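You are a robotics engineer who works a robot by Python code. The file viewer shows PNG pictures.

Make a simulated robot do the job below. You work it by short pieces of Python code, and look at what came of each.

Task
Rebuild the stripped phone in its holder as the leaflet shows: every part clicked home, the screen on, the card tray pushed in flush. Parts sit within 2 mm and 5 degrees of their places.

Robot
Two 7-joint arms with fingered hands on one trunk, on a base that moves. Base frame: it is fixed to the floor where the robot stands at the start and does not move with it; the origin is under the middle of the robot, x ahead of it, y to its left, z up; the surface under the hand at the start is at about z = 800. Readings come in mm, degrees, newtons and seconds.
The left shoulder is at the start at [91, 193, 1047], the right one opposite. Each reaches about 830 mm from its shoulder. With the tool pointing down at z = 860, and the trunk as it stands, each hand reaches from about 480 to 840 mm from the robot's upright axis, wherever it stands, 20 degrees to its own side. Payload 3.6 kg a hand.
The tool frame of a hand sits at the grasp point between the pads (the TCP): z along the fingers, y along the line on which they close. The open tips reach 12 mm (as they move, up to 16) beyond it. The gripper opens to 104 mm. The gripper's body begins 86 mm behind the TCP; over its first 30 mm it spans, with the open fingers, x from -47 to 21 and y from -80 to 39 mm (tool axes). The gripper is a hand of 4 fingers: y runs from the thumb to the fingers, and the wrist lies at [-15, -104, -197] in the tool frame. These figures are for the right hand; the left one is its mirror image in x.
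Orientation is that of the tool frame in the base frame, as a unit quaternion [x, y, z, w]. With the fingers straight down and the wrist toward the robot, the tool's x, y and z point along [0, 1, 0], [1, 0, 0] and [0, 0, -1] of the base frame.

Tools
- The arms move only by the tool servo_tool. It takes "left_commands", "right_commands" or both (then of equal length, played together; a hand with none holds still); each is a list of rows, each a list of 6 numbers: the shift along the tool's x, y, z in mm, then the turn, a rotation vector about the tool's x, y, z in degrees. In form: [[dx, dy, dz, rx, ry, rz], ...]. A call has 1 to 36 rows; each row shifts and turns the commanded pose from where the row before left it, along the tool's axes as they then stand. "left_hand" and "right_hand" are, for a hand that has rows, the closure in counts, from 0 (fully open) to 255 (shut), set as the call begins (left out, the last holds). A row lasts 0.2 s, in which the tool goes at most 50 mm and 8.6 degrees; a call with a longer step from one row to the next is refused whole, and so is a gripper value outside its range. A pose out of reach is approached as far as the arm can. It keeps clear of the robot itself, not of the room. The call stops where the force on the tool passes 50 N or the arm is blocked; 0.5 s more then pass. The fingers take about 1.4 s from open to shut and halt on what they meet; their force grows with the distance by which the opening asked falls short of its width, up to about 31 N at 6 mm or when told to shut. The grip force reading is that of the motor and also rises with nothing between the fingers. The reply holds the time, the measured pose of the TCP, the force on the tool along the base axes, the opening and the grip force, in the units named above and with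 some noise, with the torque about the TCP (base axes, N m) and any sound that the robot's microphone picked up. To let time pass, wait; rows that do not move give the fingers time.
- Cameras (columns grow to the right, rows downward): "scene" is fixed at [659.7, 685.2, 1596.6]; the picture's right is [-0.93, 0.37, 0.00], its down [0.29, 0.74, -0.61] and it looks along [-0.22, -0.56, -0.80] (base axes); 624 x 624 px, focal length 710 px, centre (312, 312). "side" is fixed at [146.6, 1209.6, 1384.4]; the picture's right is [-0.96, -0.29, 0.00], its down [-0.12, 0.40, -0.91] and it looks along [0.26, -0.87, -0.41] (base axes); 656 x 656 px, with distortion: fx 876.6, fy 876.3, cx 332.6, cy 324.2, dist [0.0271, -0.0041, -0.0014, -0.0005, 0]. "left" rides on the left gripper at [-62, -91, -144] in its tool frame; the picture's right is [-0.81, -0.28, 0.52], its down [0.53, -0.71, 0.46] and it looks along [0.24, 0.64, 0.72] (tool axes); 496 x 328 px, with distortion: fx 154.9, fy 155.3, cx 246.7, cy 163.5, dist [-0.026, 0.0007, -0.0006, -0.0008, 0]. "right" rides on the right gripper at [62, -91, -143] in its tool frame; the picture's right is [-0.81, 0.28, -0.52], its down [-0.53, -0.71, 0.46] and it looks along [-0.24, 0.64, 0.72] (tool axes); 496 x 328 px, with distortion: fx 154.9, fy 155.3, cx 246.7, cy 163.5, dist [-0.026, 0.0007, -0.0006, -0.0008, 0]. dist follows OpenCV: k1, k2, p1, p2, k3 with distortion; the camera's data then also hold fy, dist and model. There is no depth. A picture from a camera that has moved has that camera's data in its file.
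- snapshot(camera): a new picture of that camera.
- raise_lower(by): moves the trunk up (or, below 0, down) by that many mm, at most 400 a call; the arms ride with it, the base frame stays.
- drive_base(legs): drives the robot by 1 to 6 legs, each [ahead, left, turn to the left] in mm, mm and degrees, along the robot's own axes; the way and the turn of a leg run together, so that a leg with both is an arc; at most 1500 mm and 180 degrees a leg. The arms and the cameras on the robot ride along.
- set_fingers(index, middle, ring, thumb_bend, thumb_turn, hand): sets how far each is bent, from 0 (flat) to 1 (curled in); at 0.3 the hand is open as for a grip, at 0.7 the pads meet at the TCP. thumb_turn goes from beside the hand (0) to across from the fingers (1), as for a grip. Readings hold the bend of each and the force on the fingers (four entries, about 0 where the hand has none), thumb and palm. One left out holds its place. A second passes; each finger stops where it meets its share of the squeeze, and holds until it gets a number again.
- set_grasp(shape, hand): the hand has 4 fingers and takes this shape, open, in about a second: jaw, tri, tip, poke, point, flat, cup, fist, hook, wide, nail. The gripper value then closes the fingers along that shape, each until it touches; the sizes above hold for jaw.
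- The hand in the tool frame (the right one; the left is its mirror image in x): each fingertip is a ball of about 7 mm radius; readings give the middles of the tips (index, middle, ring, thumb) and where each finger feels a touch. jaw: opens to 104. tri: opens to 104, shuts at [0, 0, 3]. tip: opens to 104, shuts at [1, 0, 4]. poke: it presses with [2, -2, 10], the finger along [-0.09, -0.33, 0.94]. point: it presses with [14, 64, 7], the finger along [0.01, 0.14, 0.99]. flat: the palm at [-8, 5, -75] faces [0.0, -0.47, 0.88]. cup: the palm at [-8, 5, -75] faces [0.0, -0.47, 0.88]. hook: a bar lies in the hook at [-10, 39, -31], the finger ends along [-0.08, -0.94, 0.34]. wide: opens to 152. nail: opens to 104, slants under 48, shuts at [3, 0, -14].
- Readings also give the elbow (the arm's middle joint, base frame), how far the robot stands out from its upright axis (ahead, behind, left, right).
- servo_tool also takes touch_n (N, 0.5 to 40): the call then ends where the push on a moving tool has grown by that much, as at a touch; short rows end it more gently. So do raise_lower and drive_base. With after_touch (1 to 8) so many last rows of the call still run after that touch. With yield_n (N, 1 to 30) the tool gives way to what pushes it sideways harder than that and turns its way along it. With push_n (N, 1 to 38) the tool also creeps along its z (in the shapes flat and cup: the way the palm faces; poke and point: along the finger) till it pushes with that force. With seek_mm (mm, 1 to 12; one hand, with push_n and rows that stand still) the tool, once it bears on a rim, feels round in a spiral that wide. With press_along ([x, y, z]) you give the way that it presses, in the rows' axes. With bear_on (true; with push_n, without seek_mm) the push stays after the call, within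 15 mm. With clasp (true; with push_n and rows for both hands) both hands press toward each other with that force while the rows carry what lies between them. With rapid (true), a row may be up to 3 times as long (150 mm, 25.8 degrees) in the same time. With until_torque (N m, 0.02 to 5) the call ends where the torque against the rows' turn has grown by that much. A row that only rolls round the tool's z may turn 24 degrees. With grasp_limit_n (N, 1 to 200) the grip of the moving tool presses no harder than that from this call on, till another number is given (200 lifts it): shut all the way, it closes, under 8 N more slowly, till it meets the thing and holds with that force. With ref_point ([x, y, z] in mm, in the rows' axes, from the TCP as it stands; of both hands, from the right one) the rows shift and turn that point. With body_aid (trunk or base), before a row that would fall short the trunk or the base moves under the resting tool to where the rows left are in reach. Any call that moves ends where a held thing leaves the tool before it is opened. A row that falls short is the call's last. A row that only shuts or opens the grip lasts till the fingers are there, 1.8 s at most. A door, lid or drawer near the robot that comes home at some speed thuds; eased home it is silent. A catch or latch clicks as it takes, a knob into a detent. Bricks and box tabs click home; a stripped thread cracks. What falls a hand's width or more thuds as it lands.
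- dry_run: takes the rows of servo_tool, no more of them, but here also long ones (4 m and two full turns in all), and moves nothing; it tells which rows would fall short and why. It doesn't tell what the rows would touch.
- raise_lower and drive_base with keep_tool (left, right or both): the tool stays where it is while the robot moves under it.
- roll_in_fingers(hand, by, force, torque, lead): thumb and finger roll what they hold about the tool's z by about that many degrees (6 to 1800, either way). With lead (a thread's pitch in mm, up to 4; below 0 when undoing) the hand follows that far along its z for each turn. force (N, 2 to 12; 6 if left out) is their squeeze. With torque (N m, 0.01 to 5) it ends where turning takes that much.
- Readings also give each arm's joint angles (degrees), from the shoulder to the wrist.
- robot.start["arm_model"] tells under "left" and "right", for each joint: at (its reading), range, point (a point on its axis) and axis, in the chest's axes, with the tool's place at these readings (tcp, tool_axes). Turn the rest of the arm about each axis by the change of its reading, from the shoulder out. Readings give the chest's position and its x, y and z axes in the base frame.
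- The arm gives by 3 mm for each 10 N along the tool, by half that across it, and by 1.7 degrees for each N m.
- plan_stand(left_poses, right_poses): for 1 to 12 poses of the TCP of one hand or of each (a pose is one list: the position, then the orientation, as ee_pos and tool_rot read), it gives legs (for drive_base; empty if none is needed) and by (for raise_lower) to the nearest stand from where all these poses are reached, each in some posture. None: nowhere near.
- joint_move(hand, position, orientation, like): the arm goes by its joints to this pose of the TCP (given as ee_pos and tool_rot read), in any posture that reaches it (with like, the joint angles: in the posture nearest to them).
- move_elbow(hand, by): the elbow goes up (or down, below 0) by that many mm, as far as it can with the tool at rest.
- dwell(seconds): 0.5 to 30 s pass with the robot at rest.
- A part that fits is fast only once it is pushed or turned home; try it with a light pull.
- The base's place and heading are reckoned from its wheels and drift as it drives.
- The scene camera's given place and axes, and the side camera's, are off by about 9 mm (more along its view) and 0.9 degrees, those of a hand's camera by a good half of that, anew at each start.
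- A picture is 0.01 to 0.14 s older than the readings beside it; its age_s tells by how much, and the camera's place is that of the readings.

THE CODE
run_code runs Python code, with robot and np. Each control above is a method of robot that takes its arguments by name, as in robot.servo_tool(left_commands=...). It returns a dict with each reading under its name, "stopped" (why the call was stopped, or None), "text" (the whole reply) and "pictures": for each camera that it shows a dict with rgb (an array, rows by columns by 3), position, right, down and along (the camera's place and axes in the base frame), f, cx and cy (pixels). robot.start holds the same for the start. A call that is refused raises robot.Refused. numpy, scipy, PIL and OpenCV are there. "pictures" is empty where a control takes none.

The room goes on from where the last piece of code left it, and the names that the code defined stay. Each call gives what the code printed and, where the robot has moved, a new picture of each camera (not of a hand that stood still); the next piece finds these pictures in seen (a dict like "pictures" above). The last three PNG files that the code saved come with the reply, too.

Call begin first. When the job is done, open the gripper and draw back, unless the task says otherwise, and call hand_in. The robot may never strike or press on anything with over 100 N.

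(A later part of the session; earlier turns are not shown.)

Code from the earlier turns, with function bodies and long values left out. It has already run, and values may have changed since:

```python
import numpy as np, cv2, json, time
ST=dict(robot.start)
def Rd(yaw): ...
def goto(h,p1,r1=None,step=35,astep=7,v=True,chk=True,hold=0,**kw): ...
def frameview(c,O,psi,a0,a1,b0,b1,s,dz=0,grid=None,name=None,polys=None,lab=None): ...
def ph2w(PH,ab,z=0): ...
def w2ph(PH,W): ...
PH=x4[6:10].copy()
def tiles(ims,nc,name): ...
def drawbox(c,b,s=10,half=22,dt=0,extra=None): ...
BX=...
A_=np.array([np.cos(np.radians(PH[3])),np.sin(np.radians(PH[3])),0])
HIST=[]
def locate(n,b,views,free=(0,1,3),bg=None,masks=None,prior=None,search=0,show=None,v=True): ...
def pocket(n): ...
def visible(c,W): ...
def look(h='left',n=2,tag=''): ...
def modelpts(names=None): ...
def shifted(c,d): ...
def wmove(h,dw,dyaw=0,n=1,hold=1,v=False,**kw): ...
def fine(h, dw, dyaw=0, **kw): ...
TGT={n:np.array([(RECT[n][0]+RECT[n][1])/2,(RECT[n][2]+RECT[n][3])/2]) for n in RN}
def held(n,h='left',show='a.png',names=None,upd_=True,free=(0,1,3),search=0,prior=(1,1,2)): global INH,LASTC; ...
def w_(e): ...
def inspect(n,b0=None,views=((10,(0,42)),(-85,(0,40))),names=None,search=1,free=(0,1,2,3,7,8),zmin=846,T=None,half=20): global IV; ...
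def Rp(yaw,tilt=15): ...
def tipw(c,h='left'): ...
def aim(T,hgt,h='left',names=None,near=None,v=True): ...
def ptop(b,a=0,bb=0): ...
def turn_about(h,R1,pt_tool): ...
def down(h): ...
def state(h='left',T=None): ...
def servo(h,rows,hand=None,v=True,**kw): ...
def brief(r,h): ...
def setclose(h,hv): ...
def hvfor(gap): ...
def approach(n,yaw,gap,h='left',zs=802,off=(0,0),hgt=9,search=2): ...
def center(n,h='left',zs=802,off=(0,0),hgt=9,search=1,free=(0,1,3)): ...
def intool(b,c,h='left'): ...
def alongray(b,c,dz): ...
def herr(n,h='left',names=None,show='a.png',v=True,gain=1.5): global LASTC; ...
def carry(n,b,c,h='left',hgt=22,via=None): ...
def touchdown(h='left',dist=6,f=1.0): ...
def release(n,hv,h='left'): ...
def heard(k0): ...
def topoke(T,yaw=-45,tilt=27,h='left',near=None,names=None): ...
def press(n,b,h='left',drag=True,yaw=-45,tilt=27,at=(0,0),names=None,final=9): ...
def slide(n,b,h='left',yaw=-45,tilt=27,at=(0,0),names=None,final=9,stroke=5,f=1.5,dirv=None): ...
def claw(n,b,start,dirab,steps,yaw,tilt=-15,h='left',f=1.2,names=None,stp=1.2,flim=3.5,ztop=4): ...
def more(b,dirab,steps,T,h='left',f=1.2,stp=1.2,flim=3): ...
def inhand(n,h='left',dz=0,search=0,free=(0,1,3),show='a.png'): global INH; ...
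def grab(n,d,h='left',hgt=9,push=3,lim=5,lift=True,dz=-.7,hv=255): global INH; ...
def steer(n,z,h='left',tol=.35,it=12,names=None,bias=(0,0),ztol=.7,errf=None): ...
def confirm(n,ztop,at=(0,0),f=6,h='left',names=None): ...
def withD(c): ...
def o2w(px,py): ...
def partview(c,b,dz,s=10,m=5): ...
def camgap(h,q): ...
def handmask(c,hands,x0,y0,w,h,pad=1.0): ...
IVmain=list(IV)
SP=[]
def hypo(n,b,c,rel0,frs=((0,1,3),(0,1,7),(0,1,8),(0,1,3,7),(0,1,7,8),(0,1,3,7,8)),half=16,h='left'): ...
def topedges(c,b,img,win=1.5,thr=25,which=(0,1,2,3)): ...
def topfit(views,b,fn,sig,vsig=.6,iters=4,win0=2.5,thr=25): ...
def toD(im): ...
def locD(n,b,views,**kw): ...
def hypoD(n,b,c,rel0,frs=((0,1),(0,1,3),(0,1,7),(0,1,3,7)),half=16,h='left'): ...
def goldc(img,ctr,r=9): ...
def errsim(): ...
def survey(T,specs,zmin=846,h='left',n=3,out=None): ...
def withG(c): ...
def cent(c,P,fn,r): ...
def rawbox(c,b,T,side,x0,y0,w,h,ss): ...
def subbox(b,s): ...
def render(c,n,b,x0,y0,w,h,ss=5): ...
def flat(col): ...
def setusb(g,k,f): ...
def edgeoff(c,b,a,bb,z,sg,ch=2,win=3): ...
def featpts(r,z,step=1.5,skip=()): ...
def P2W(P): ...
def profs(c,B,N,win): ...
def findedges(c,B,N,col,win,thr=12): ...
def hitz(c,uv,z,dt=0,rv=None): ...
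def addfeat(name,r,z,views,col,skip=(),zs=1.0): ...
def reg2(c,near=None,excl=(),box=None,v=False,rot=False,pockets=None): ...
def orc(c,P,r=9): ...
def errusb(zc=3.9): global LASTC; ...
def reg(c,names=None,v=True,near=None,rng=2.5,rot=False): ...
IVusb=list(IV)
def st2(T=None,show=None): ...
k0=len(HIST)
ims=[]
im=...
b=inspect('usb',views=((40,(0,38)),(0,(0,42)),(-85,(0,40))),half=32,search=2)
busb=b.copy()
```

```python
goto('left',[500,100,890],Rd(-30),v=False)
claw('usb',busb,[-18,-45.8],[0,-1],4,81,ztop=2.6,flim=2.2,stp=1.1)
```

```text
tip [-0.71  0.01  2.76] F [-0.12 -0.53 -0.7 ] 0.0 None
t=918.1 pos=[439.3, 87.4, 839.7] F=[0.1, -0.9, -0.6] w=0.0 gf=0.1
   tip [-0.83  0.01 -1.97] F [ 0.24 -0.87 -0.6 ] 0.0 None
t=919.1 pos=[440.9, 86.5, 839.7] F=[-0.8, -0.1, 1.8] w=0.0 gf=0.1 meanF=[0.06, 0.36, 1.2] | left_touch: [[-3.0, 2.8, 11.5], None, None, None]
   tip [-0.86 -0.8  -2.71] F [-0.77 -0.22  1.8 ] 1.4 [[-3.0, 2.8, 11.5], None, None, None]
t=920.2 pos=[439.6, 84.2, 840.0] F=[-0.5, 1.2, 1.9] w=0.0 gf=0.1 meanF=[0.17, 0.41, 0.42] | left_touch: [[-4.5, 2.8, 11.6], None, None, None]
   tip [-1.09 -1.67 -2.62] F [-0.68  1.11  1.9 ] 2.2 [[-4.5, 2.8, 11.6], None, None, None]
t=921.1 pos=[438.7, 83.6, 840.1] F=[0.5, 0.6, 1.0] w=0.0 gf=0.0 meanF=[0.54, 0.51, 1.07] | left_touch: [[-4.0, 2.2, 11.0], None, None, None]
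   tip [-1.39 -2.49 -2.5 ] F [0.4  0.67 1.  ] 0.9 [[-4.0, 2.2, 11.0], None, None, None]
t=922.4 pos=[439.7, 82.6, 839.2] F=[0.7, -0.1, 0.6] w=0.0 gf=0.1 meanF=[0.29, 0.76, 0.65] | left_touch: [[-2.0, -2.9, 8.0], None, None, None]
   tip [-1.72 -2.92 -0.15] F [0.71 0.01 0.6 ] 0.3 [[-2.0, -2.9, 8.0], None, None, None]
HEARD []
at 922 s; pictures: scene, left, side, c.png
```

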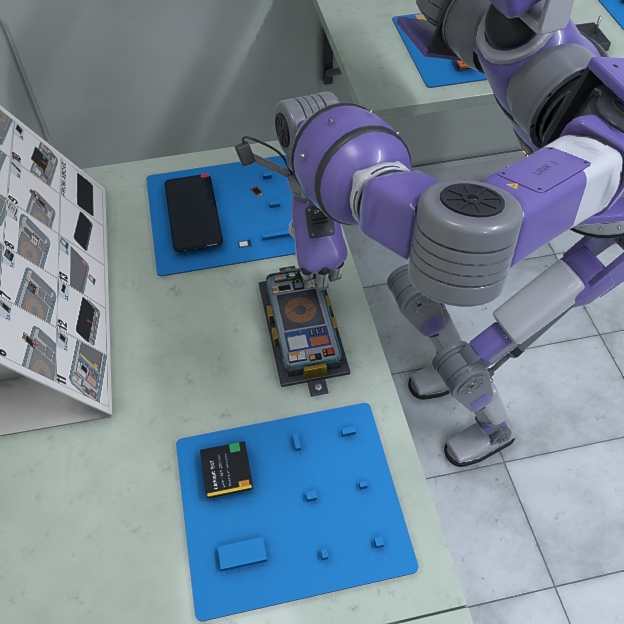

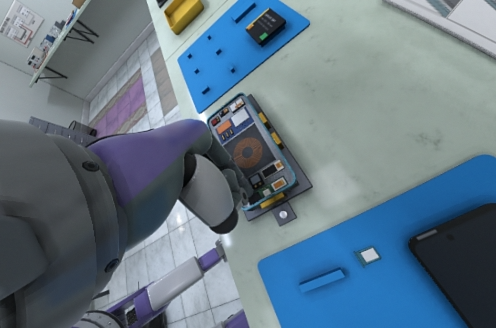

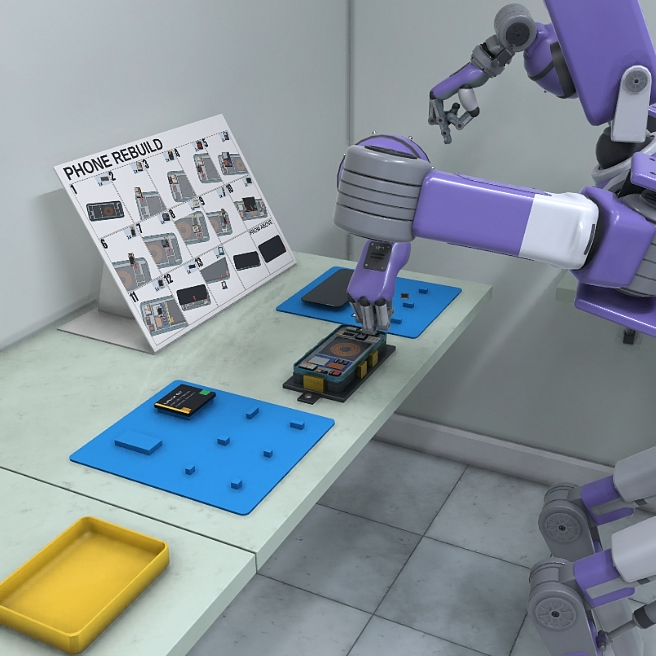

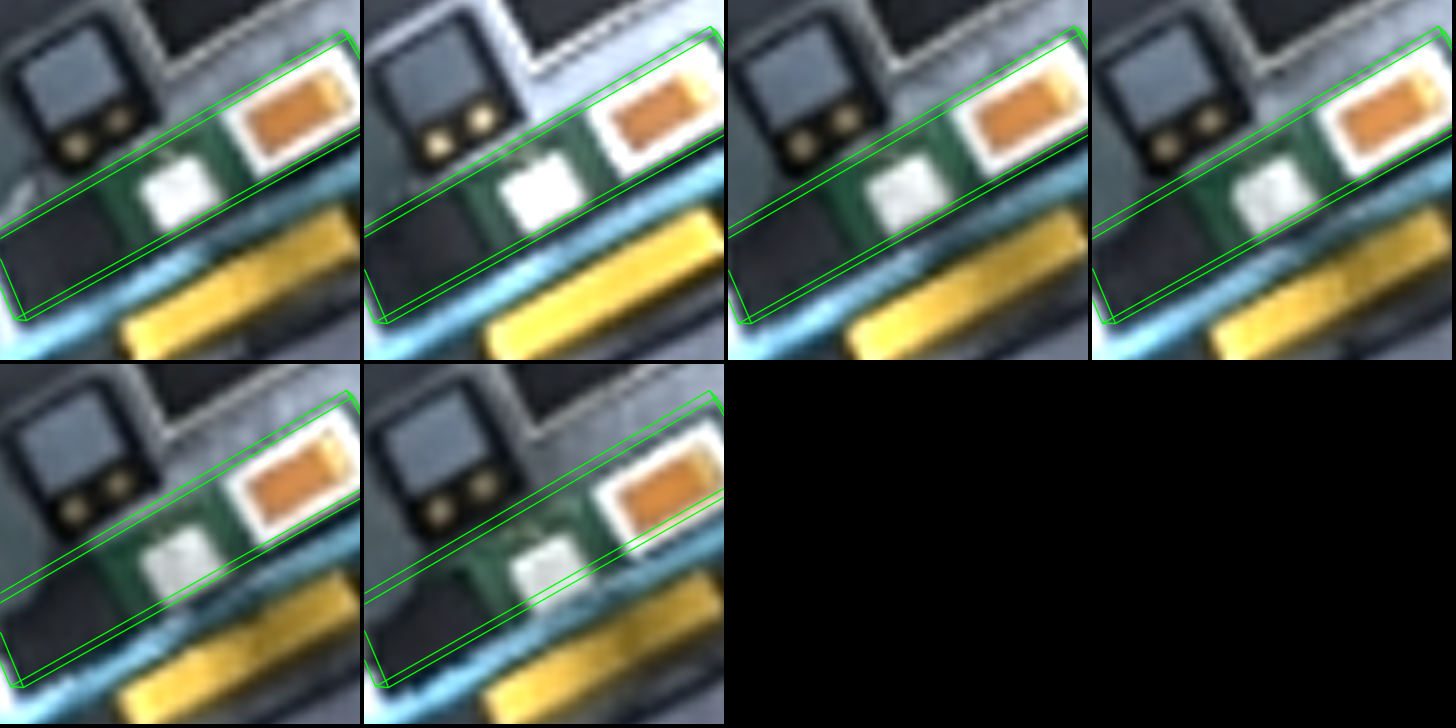

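```python
wmove('left',w_([0,2,3]),n=2,hold=0);wmove('left',np.array([0,0,35.]),n=2,hold=0)
b=inspect('usb',views=((40,(0,38)),(0,(0,42)),(-85,(0,40))),half=32,search=2);busb=b.copy()
```

```text
reg2 n 319 of 334 shift [ 1.7  -0.13  0.97] med 0.06
reg2 n 320 of 334 shift [ 2.1  -0.38  0.65] med 0.06
reg2 n 149 of 159 shift [0.46 0.16 1.3 ] med 0.04
usb in phone: err a,b,z [ 0.11 -0.47 -1.41] yaw -0.15 pitch,roll [-0.19 -5.43]
at 931 s; pictures: scene, left, side, a.png, b.png
```

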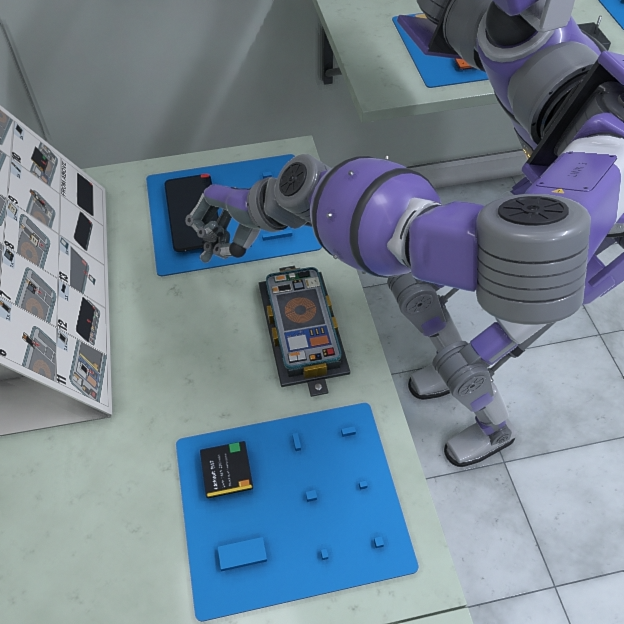

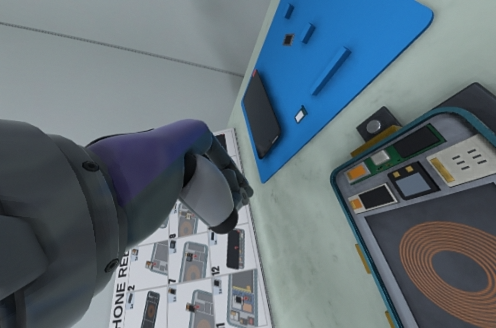

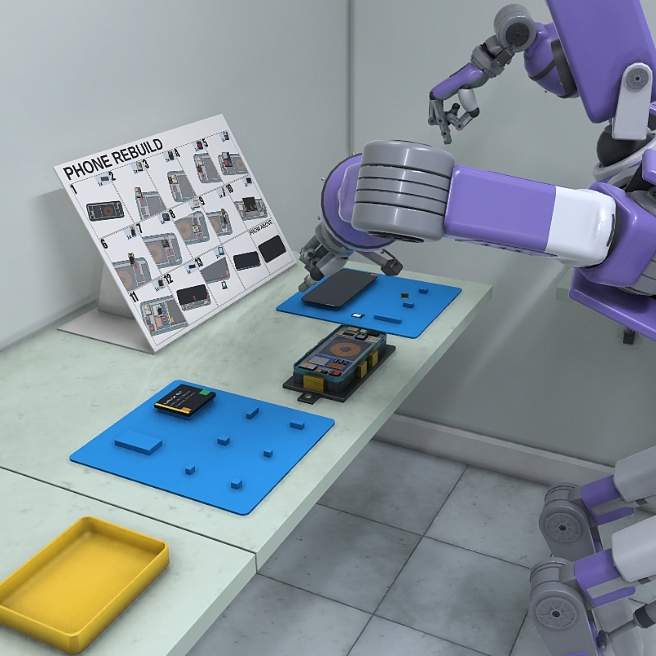

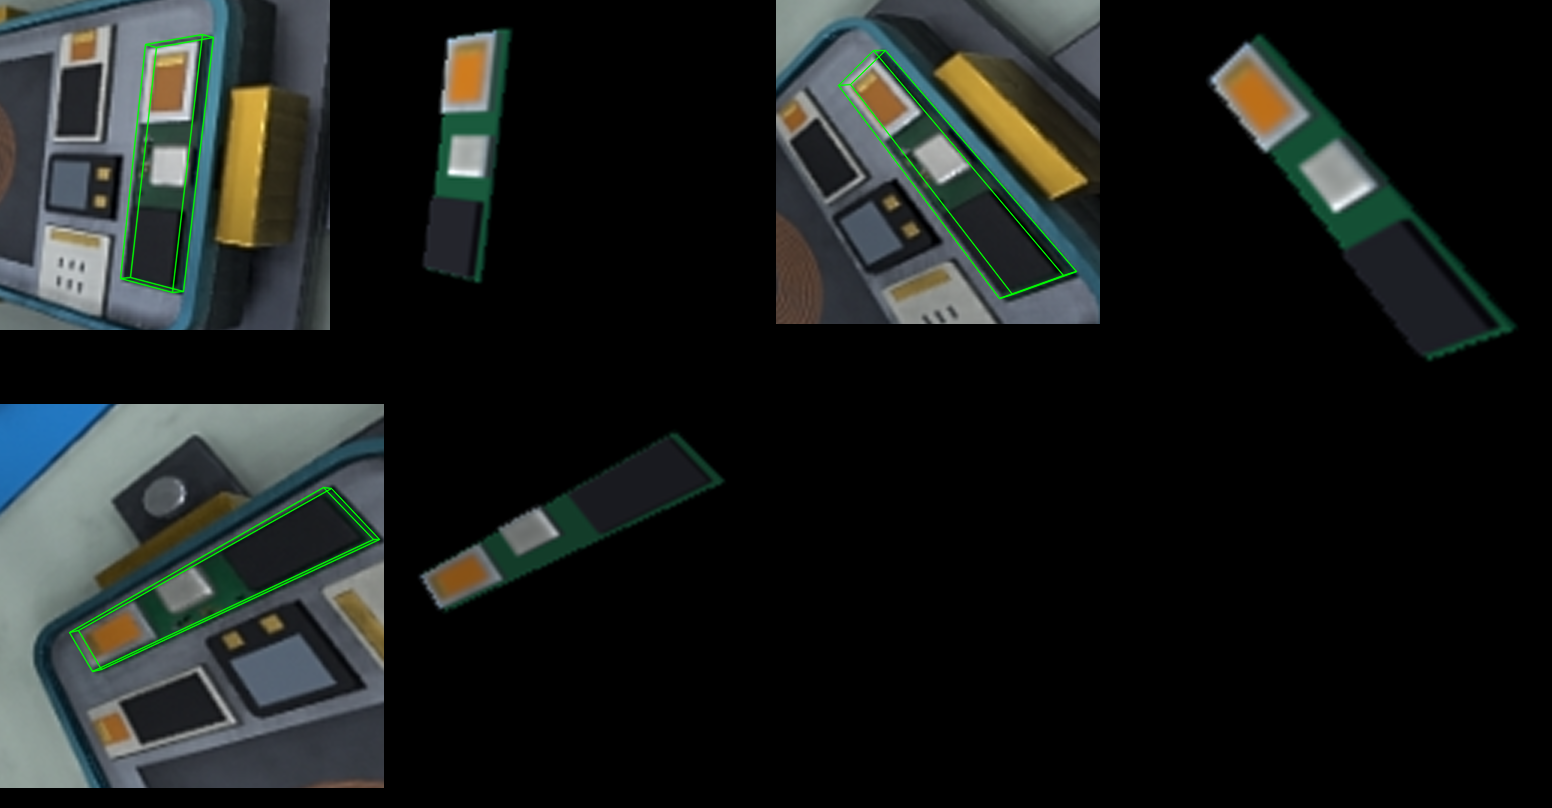

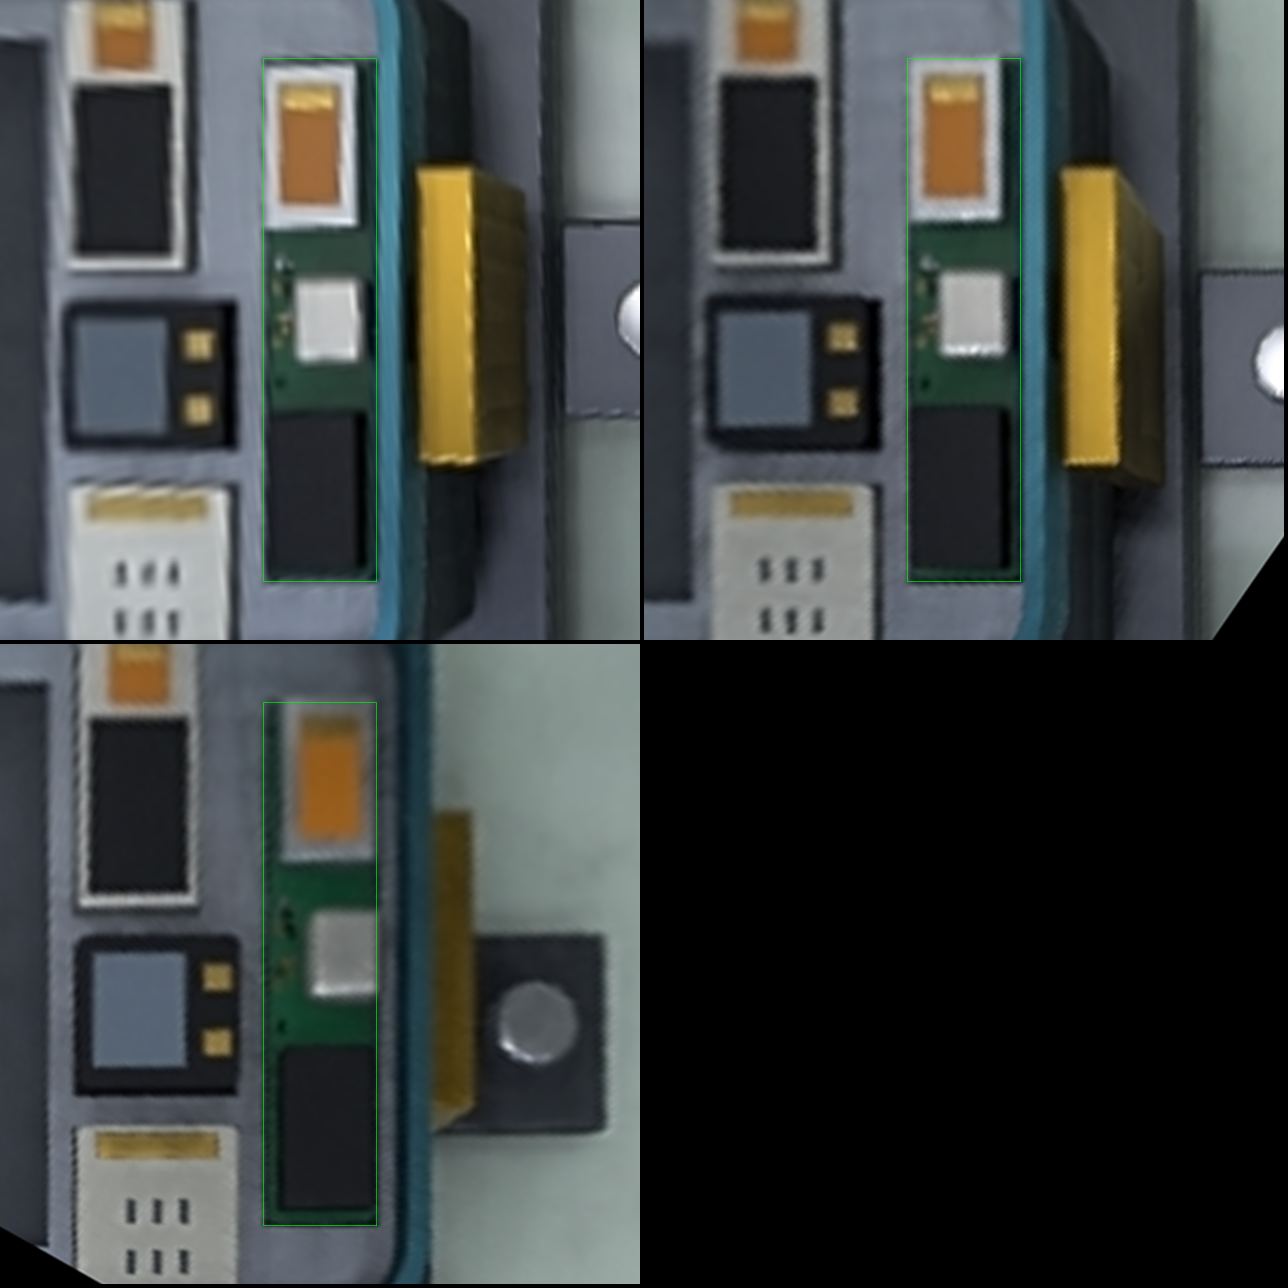

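```python
goto('left',[500,100,890],Rd(-30),v=False);goto('left',[470,80,885],Rd(50),v=False)
b=busb.copy();b[7:]=0
hh=press('usb',b,drag=False,yaw=70,tilt=10,at=(0,-.8),final=7)
b=inspect('usb',views=((40,(0,38)),(0,(0,42)),(-85,(0,40))),half=32,search=1);busb=b.copy();IVusb=list(IV)
```

```text
t=941.3 pos=[455.5, 68.1, 839.9] F=[0.4, -0.9, 2.5] w=0.0 gf=0.0 STOP: stopped in row 4 (left hand): the force on the tool changed by as much as was asked; the commanded pose now li | left_touch: [[-5.3, 3.7, 11.3], None, None, None] | heard: snap
   tip [-0.3  -0.5   1.47] F [ 0.54 -0.83  2.5 ] 2.1 [[-5.3, 3.7, 11.3], None, None, None]
t=943.0 pos=[455.7, 67.8, 839.6] F=[-1.0, -0.7, 6.3] w=0.0 gf=0.1 meanF=[-0.28, -0.63, 6.38] | left_touch: [[-4.8, 4.8, 10.8], None, None, None]
HEARD [(941.3, 'snap')]
reg2 n 321 of 334 shift [ 1.84  0.47 -0.17] med 0.07
reg2 n 318 of 334 shift [1.23 0.28 0.74] med 0.05
reg2 n 151 of 161 shift [-0.21 -0.53 -0.06] med 0.05
usb in phone: err a,b,z [-0.12 -0.2  -1.4 ] yaw -0.14 pitch,roll [-0.13 -5.43]
at 951 s; pictures: scene, side, a.png, b.png
```

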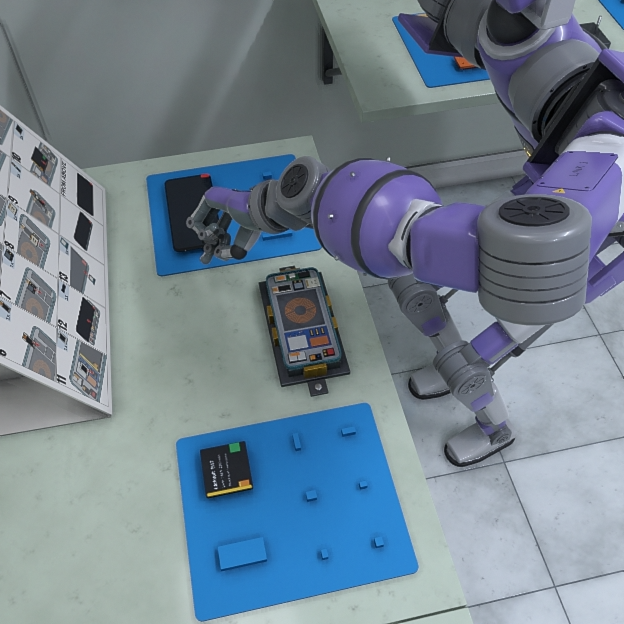

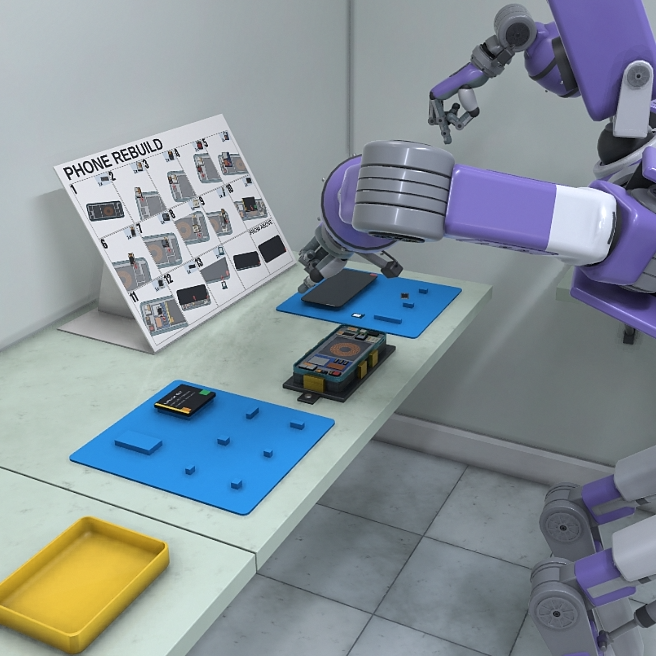

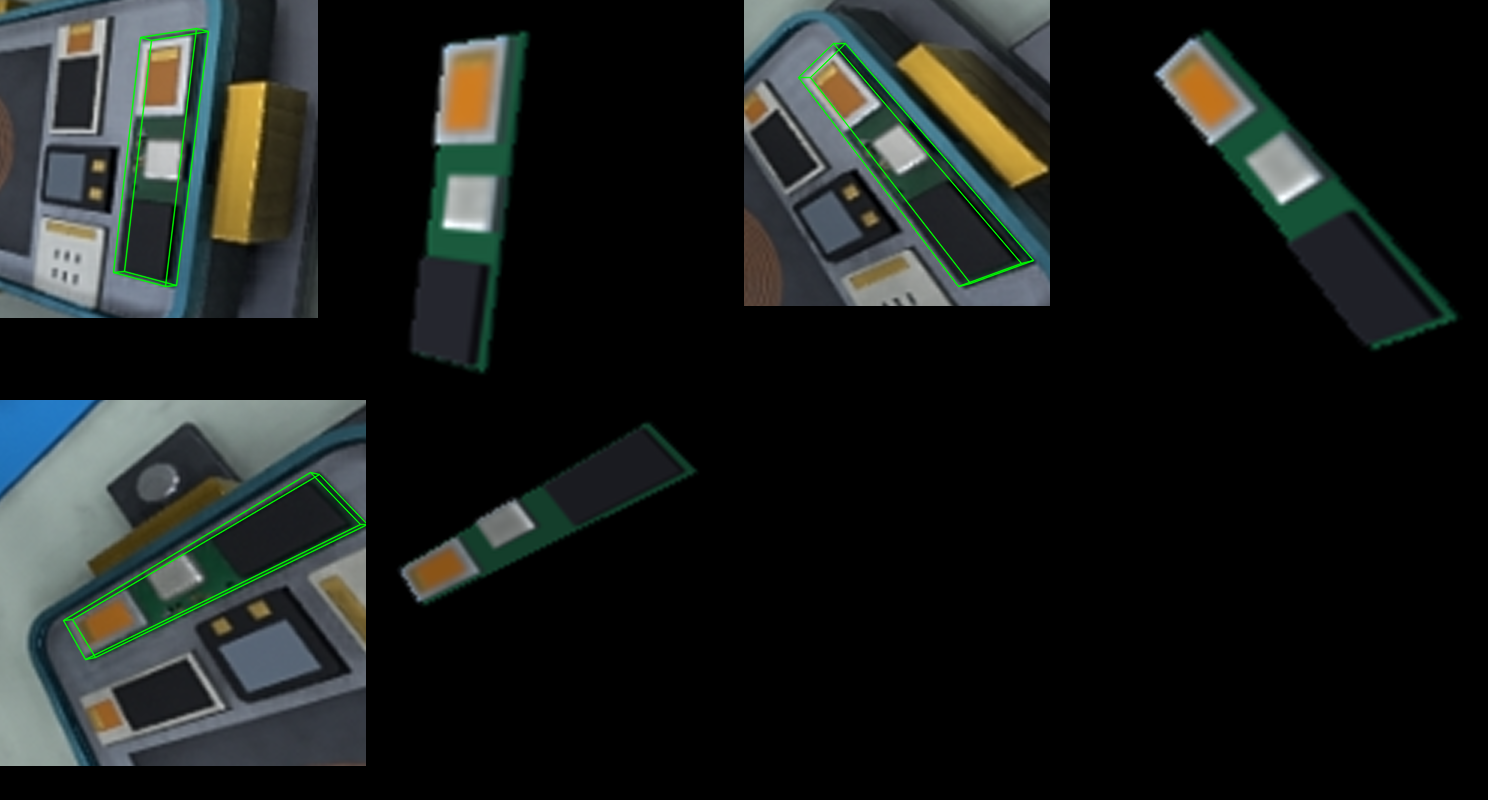

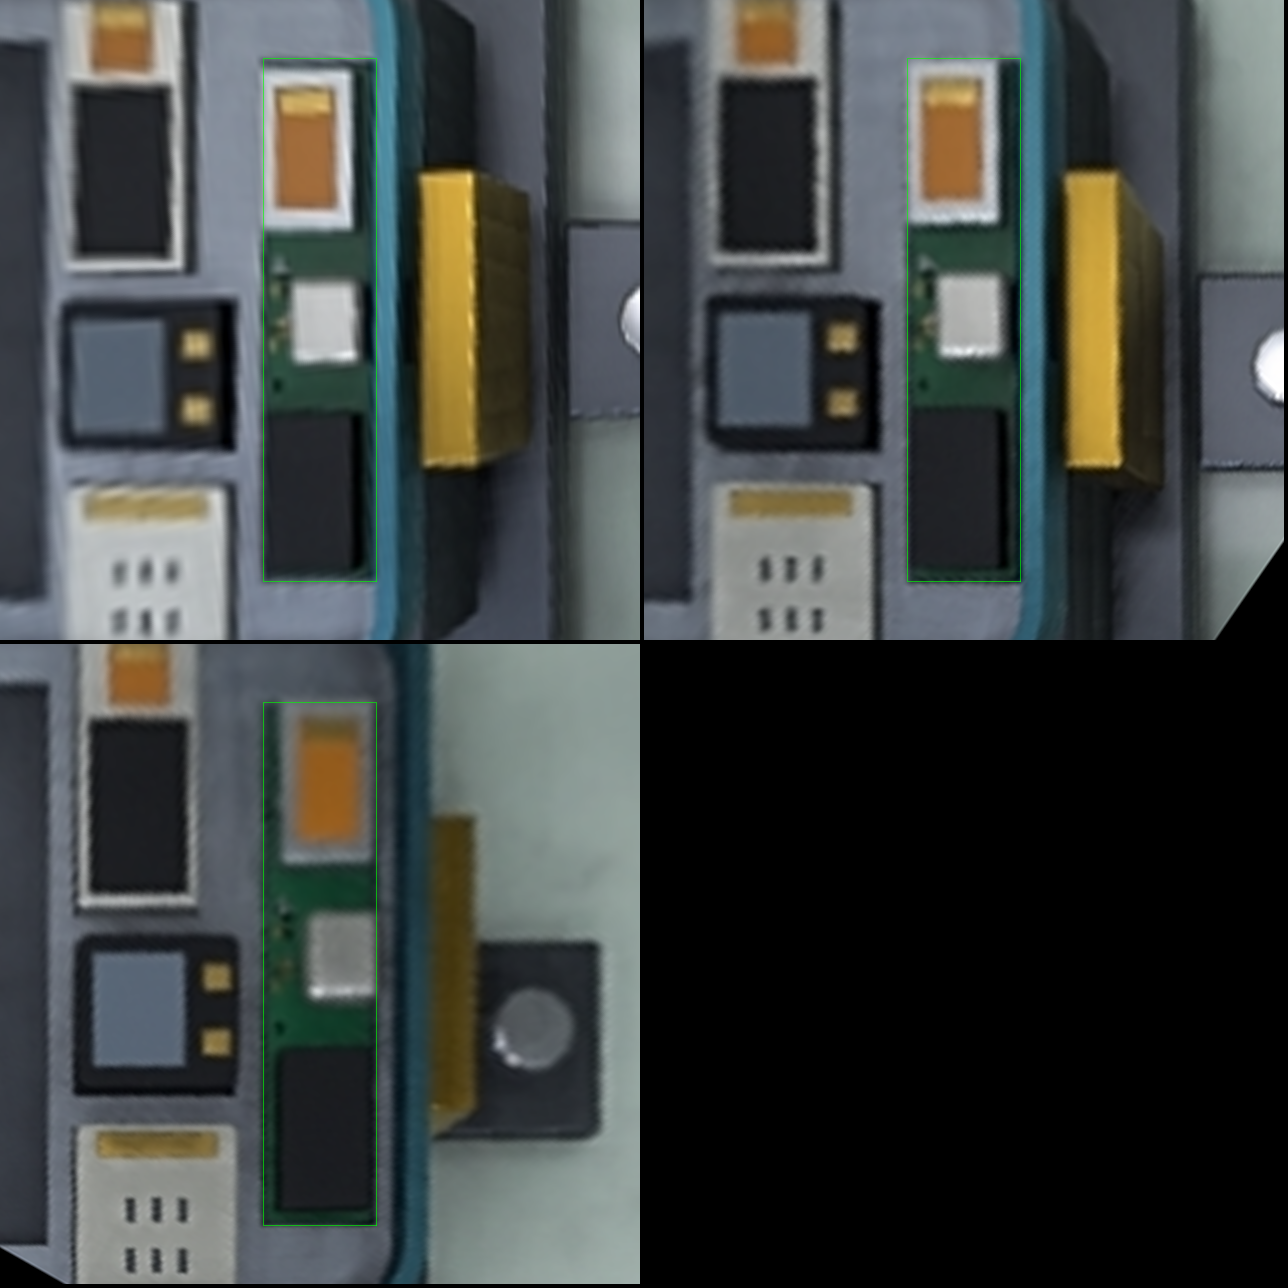

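```python
addfeat('u_fr',[9,24.9,-63,-54],2.3,IVusb,[-1,-1,-1])
FV=[]
for Tab,specs in [((0,0),[(-85,(0,30),(380,160)),(-40,(0,30),(380,160)),(0,(0,30),(380,160))]),((0,30),[(45,(0,25),(380,160)),(85,(0,15),(370,160)),(85,(0,0),(340,170))]),((0,50),[(20,(0,35),(380,160)),(-40,(0,35),(380,160)),(-90,(0,20),(380,160))])]:
    survey(ph2w(PH,Tab),specs,zmin=858,out=FV)
FVr=[reg2(c,rot=True,v=True,excl=('cl_r',)) for c in FV]
tiles([frameview(c,PH[:3],PH[3],-60,60,-95,120,3,grid=10) for c in FVr],3,'a.png')
```

```text
u_fr [  8.88  24.56 -62.62 -53.88] 2.5 med 0.09 83
-85 (0, 30) [576.  96. 882.] [-27.  52. 147.] 159 95.0 [ 154.   48. -124.  111.   97.  -27.  -35.]
-40 (0, 30) [567. 182. 882.] [-53.  16. 147.] 159 95.0 [ 147.   54. -112.  122.   52.  -60.   32.]
0 (0, 30) [509. 233. 882.] [-53. -22. 146.] 159 95.0 [ 147.   49. -112.  128.   54.  -94.   68.]
45 (0, 25) [423. 263. 878.] [-31. -45. 155.] 165 95.0 [ 152.   47. -116.  128.   79. -113.  112.]
85 (0, 15) [361. 196. 877.] [-20. -64. 171.] 186 95.0 [ 156.   36. -117.  128.  110. -108.  164.]
85 (0, 0) [372. 179. 870.] [-43. -76. 184.] 207 95.0 [ 169.   27. -130.  135.  106.  -91.  173.]
20 (0, 35) [482. 288. 883.] [-35. -48. 136.] 150 95.0 [ 156.   47. -124.  125.   64. -102.   81.]
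-40 (0, 35) [574. 227. 883.] [-58.   7. 136.] 150 95.0 [ 148.   60. -114.  123.   48.  -60.   26.]
-90 (0, 20) [589. 141. 877.] [  4.  59. 163.] 174 92.0 [ 138.   52. -104.   95.  118.  -48.  -63.]
reg2 n 336 of 338 shift [-1.09 -1.96  1.71] med 0.08
reg2 n 337 of 338 shift [ 0.93 -1.07  0.21] med 0.1
reg2 n 338 of 338 shift [ 0.86 -0.99  1.22] med 0.07
reg2 n 204 of 204 shift [ 0.29 -0.1   0.61] med 0.07
reg2 n 322 of 322 shift [-0.95  0.2   0.71] med 0.07
reg2 n 338 of 338 shift [-0.53 -0.41 -0.49] med 0.08
reg2 n 173 of 173 shift [0.42 0.16 1.48] med 0.08
reg2 n 308 of 308 shift [ 0.47 -0.25  0.56] med 0.11
reg2 n 335 of 338 shift [-0.42 -1.96  0.64] med 0.09
at 969 s; pictures: scene, left, side, a.png
```

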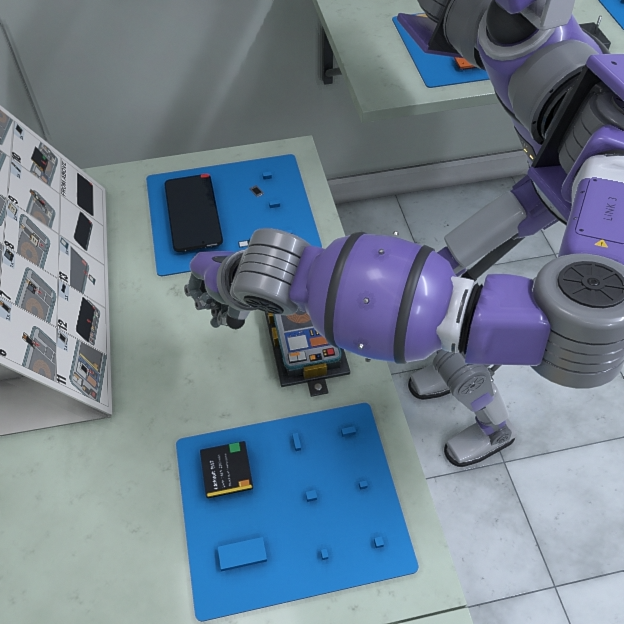

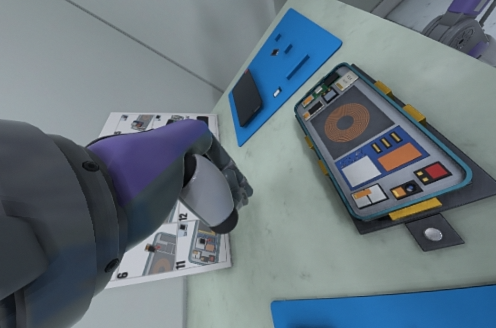

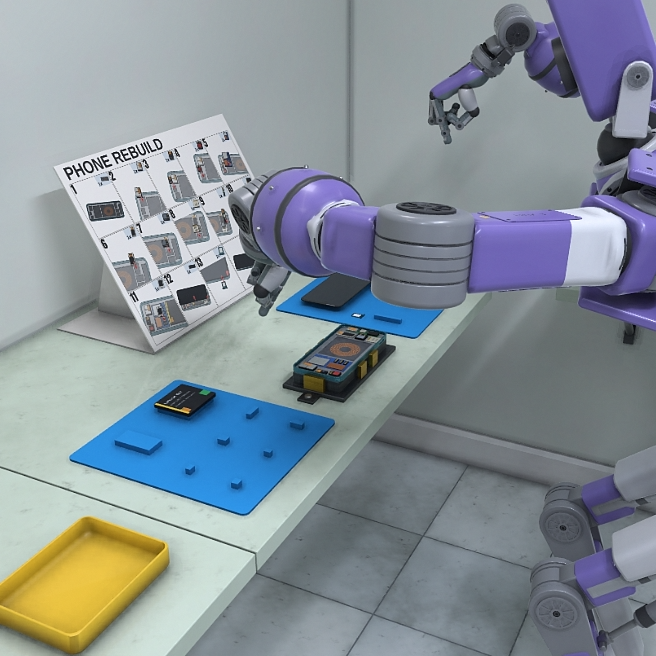

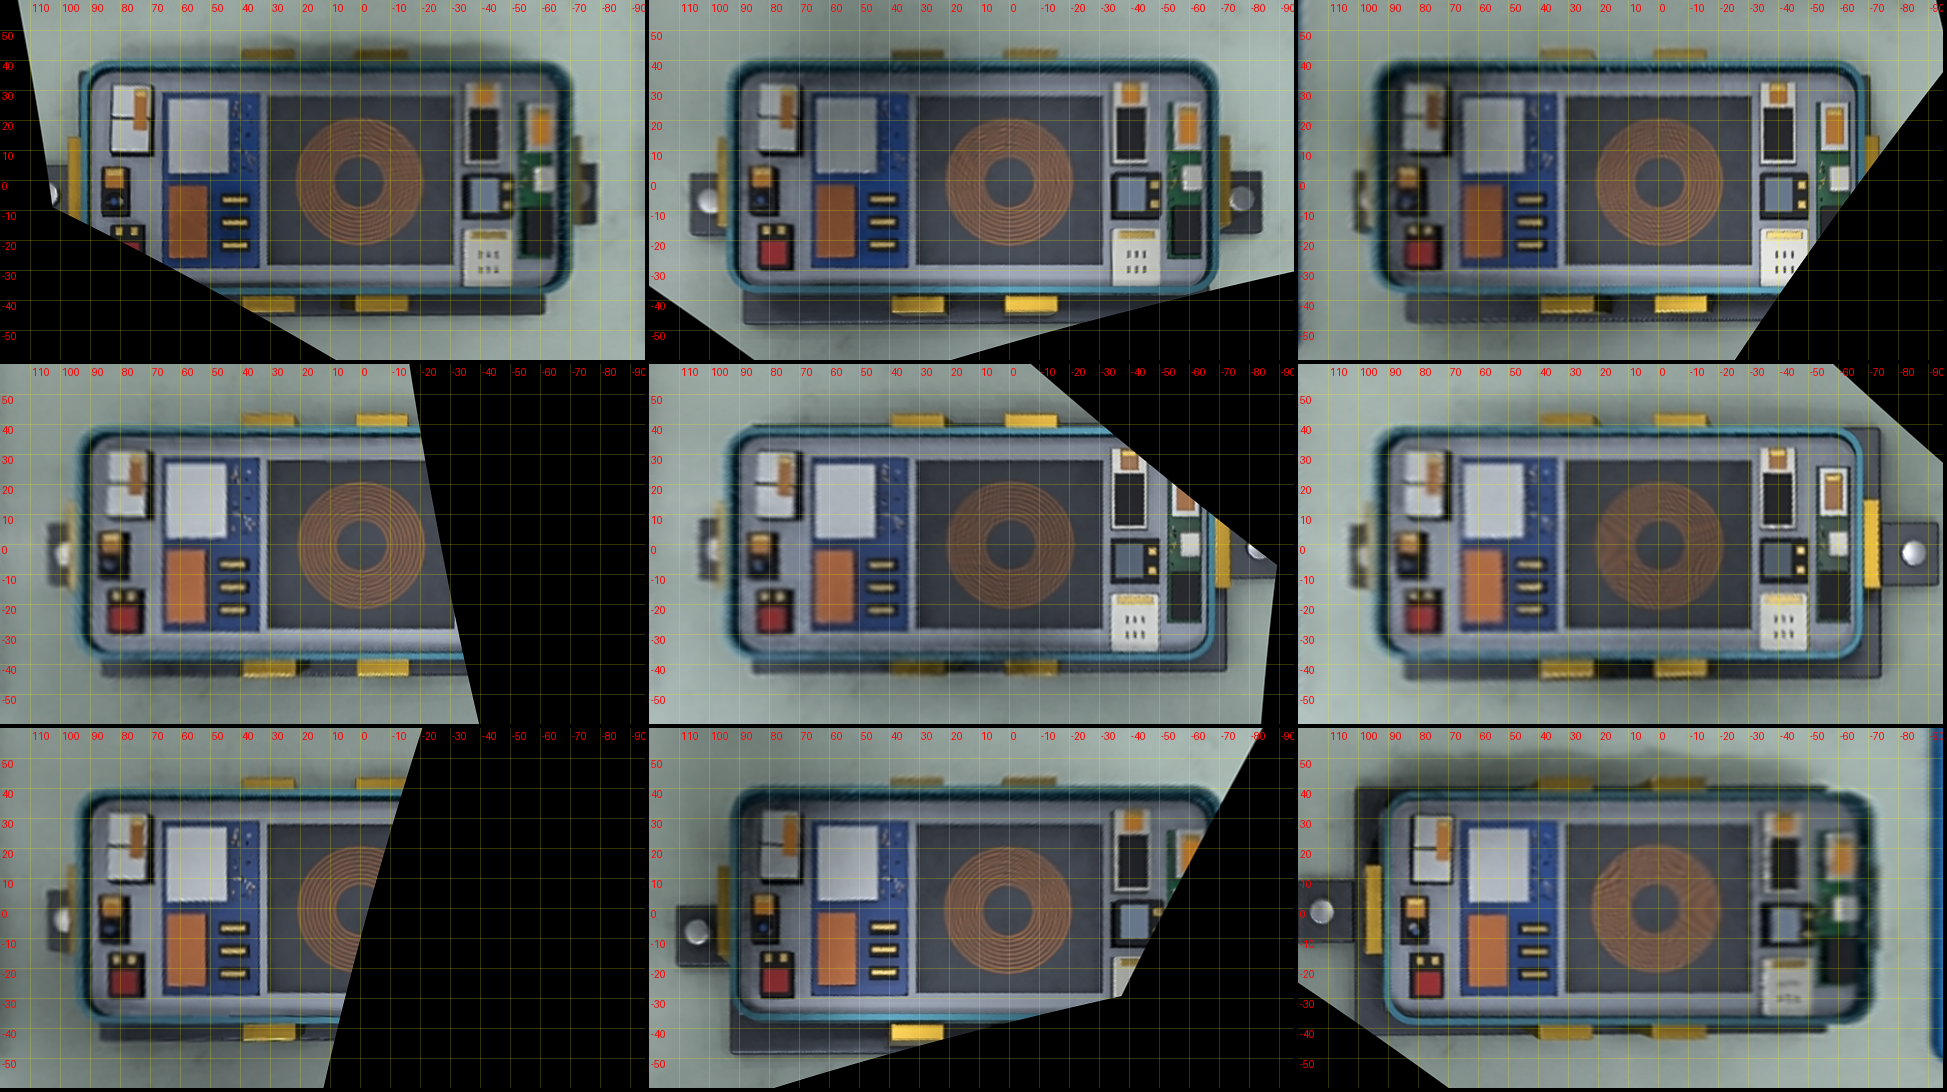

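```python
ALLV=FVr+IVusb+IVmain
addfeat('e_rd',[-29,-20,72.8,81.8],2.2,FVr+IVmain,[-1,0,0])
addfeat('r_sh',[8.6,30.5,69.8,82],3.3,FVr+IVmain,[-1,-1,-1],skip=(2,))
addfeat('cl_l',[-15,14.3,92.6,97.6],0,FVr+IVmain,[-1,-1,1.5],skip=(2,3))
for nm,r,sk in [('cl_f1',[38.5,43.5,22,39.5],(0,)),('cl_f2',[38.5,43.5,-16,1.5],(0,)),('cl_n1',[-43.7,-38.6,22,39.5],(1,)),('cl_n2',[-43.7,-38.6,-16,1.5],(1,))]:
    addfeat(nm,r,0,ALLV,[-1,-.6,1.6],skip=sk,zs=.3)
goto('left',[590,250,905],Rd(-40),v=False)
BV=survey([631.5,309.6,813],[(-60,(0,30),(380,160)),(-20,(0,35),(380,160)),(30,(0,35),(380,160)),(80,(0,25),(380,160)),(80,(0,0),(340,170))],zmin=850)
bb_,BVr=topfit(BV,BX['batt'],lambda c:-(c['rgbf'][...,2]-c['rgbf'][...,0]),[2,2,1.5,1,1,1,0,0,0])
tiles([drawbox(c,bb_,3,90) for c in BVr],3,'a.png')
```

```text
e_rd [-28.44 -20.84  73.26  81.36] 2.27 med 0.11 164
r_sh [ 8.67 30.12 69.8  81.87] 3.19 med 0.17 299
cl_l [-15.14  14.23  92.6   97.6 ] 0.26 med 0.39 31
cl_f1 [38.5  43.35 21.76 39.17] 0.34 med 0.16 178
cl_f2 [ 38.5   43.45 -15.85   1.48] 0.21 med 0.14 177
cl_n1 [-43.97 -38.6   21.72  39.45] -0.74 med 0.14 167
cl_n2 [-43.77 -38.6  -16.17   1.54] -0.73 med 0.13 145
-60 (0, 30) [742. 327. 872.] [-44.  34. 150.] 162 93.0 [130.  46. -99.  56. 113. -43. -68.]
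-20 (0, 35) [707. 390. 873.] [-60. -12. 138.] 153 95.0 [ 144.   50. -121.   79.   61.  -45.   15.]
30 (0, 35) [618. 419. 873.] [-28. -55. 139.] 153 95.0 [ 145.   45. -122.   81.   58.  -86.   56.]
80 (0, 25) [531. 366. 871.] [  0. -57. 158.] 171 95.0 [ 145.   42. -119.   81.   80. -112.  104.]
80 (0, 0) [532. 337. 862.] [-53. -77. 192.] 213 95.0 [ 149.   53. -118.  106.   72. -101.  128.]
topfit [631.42 308.68 810.69  -9.06  55.7   61.95   3.96   0.     0.  ] med 0.2 n 401 
 [[-0.4, -0.3, 0.6], [0.3, -1.4, 0.0], [0.4, 0.2, 0.0], [0.0, 0.1, -0.0], [-0.2, 1.1, -1.2]]
at 980 s; pictures: scene, left, side, a.png
```

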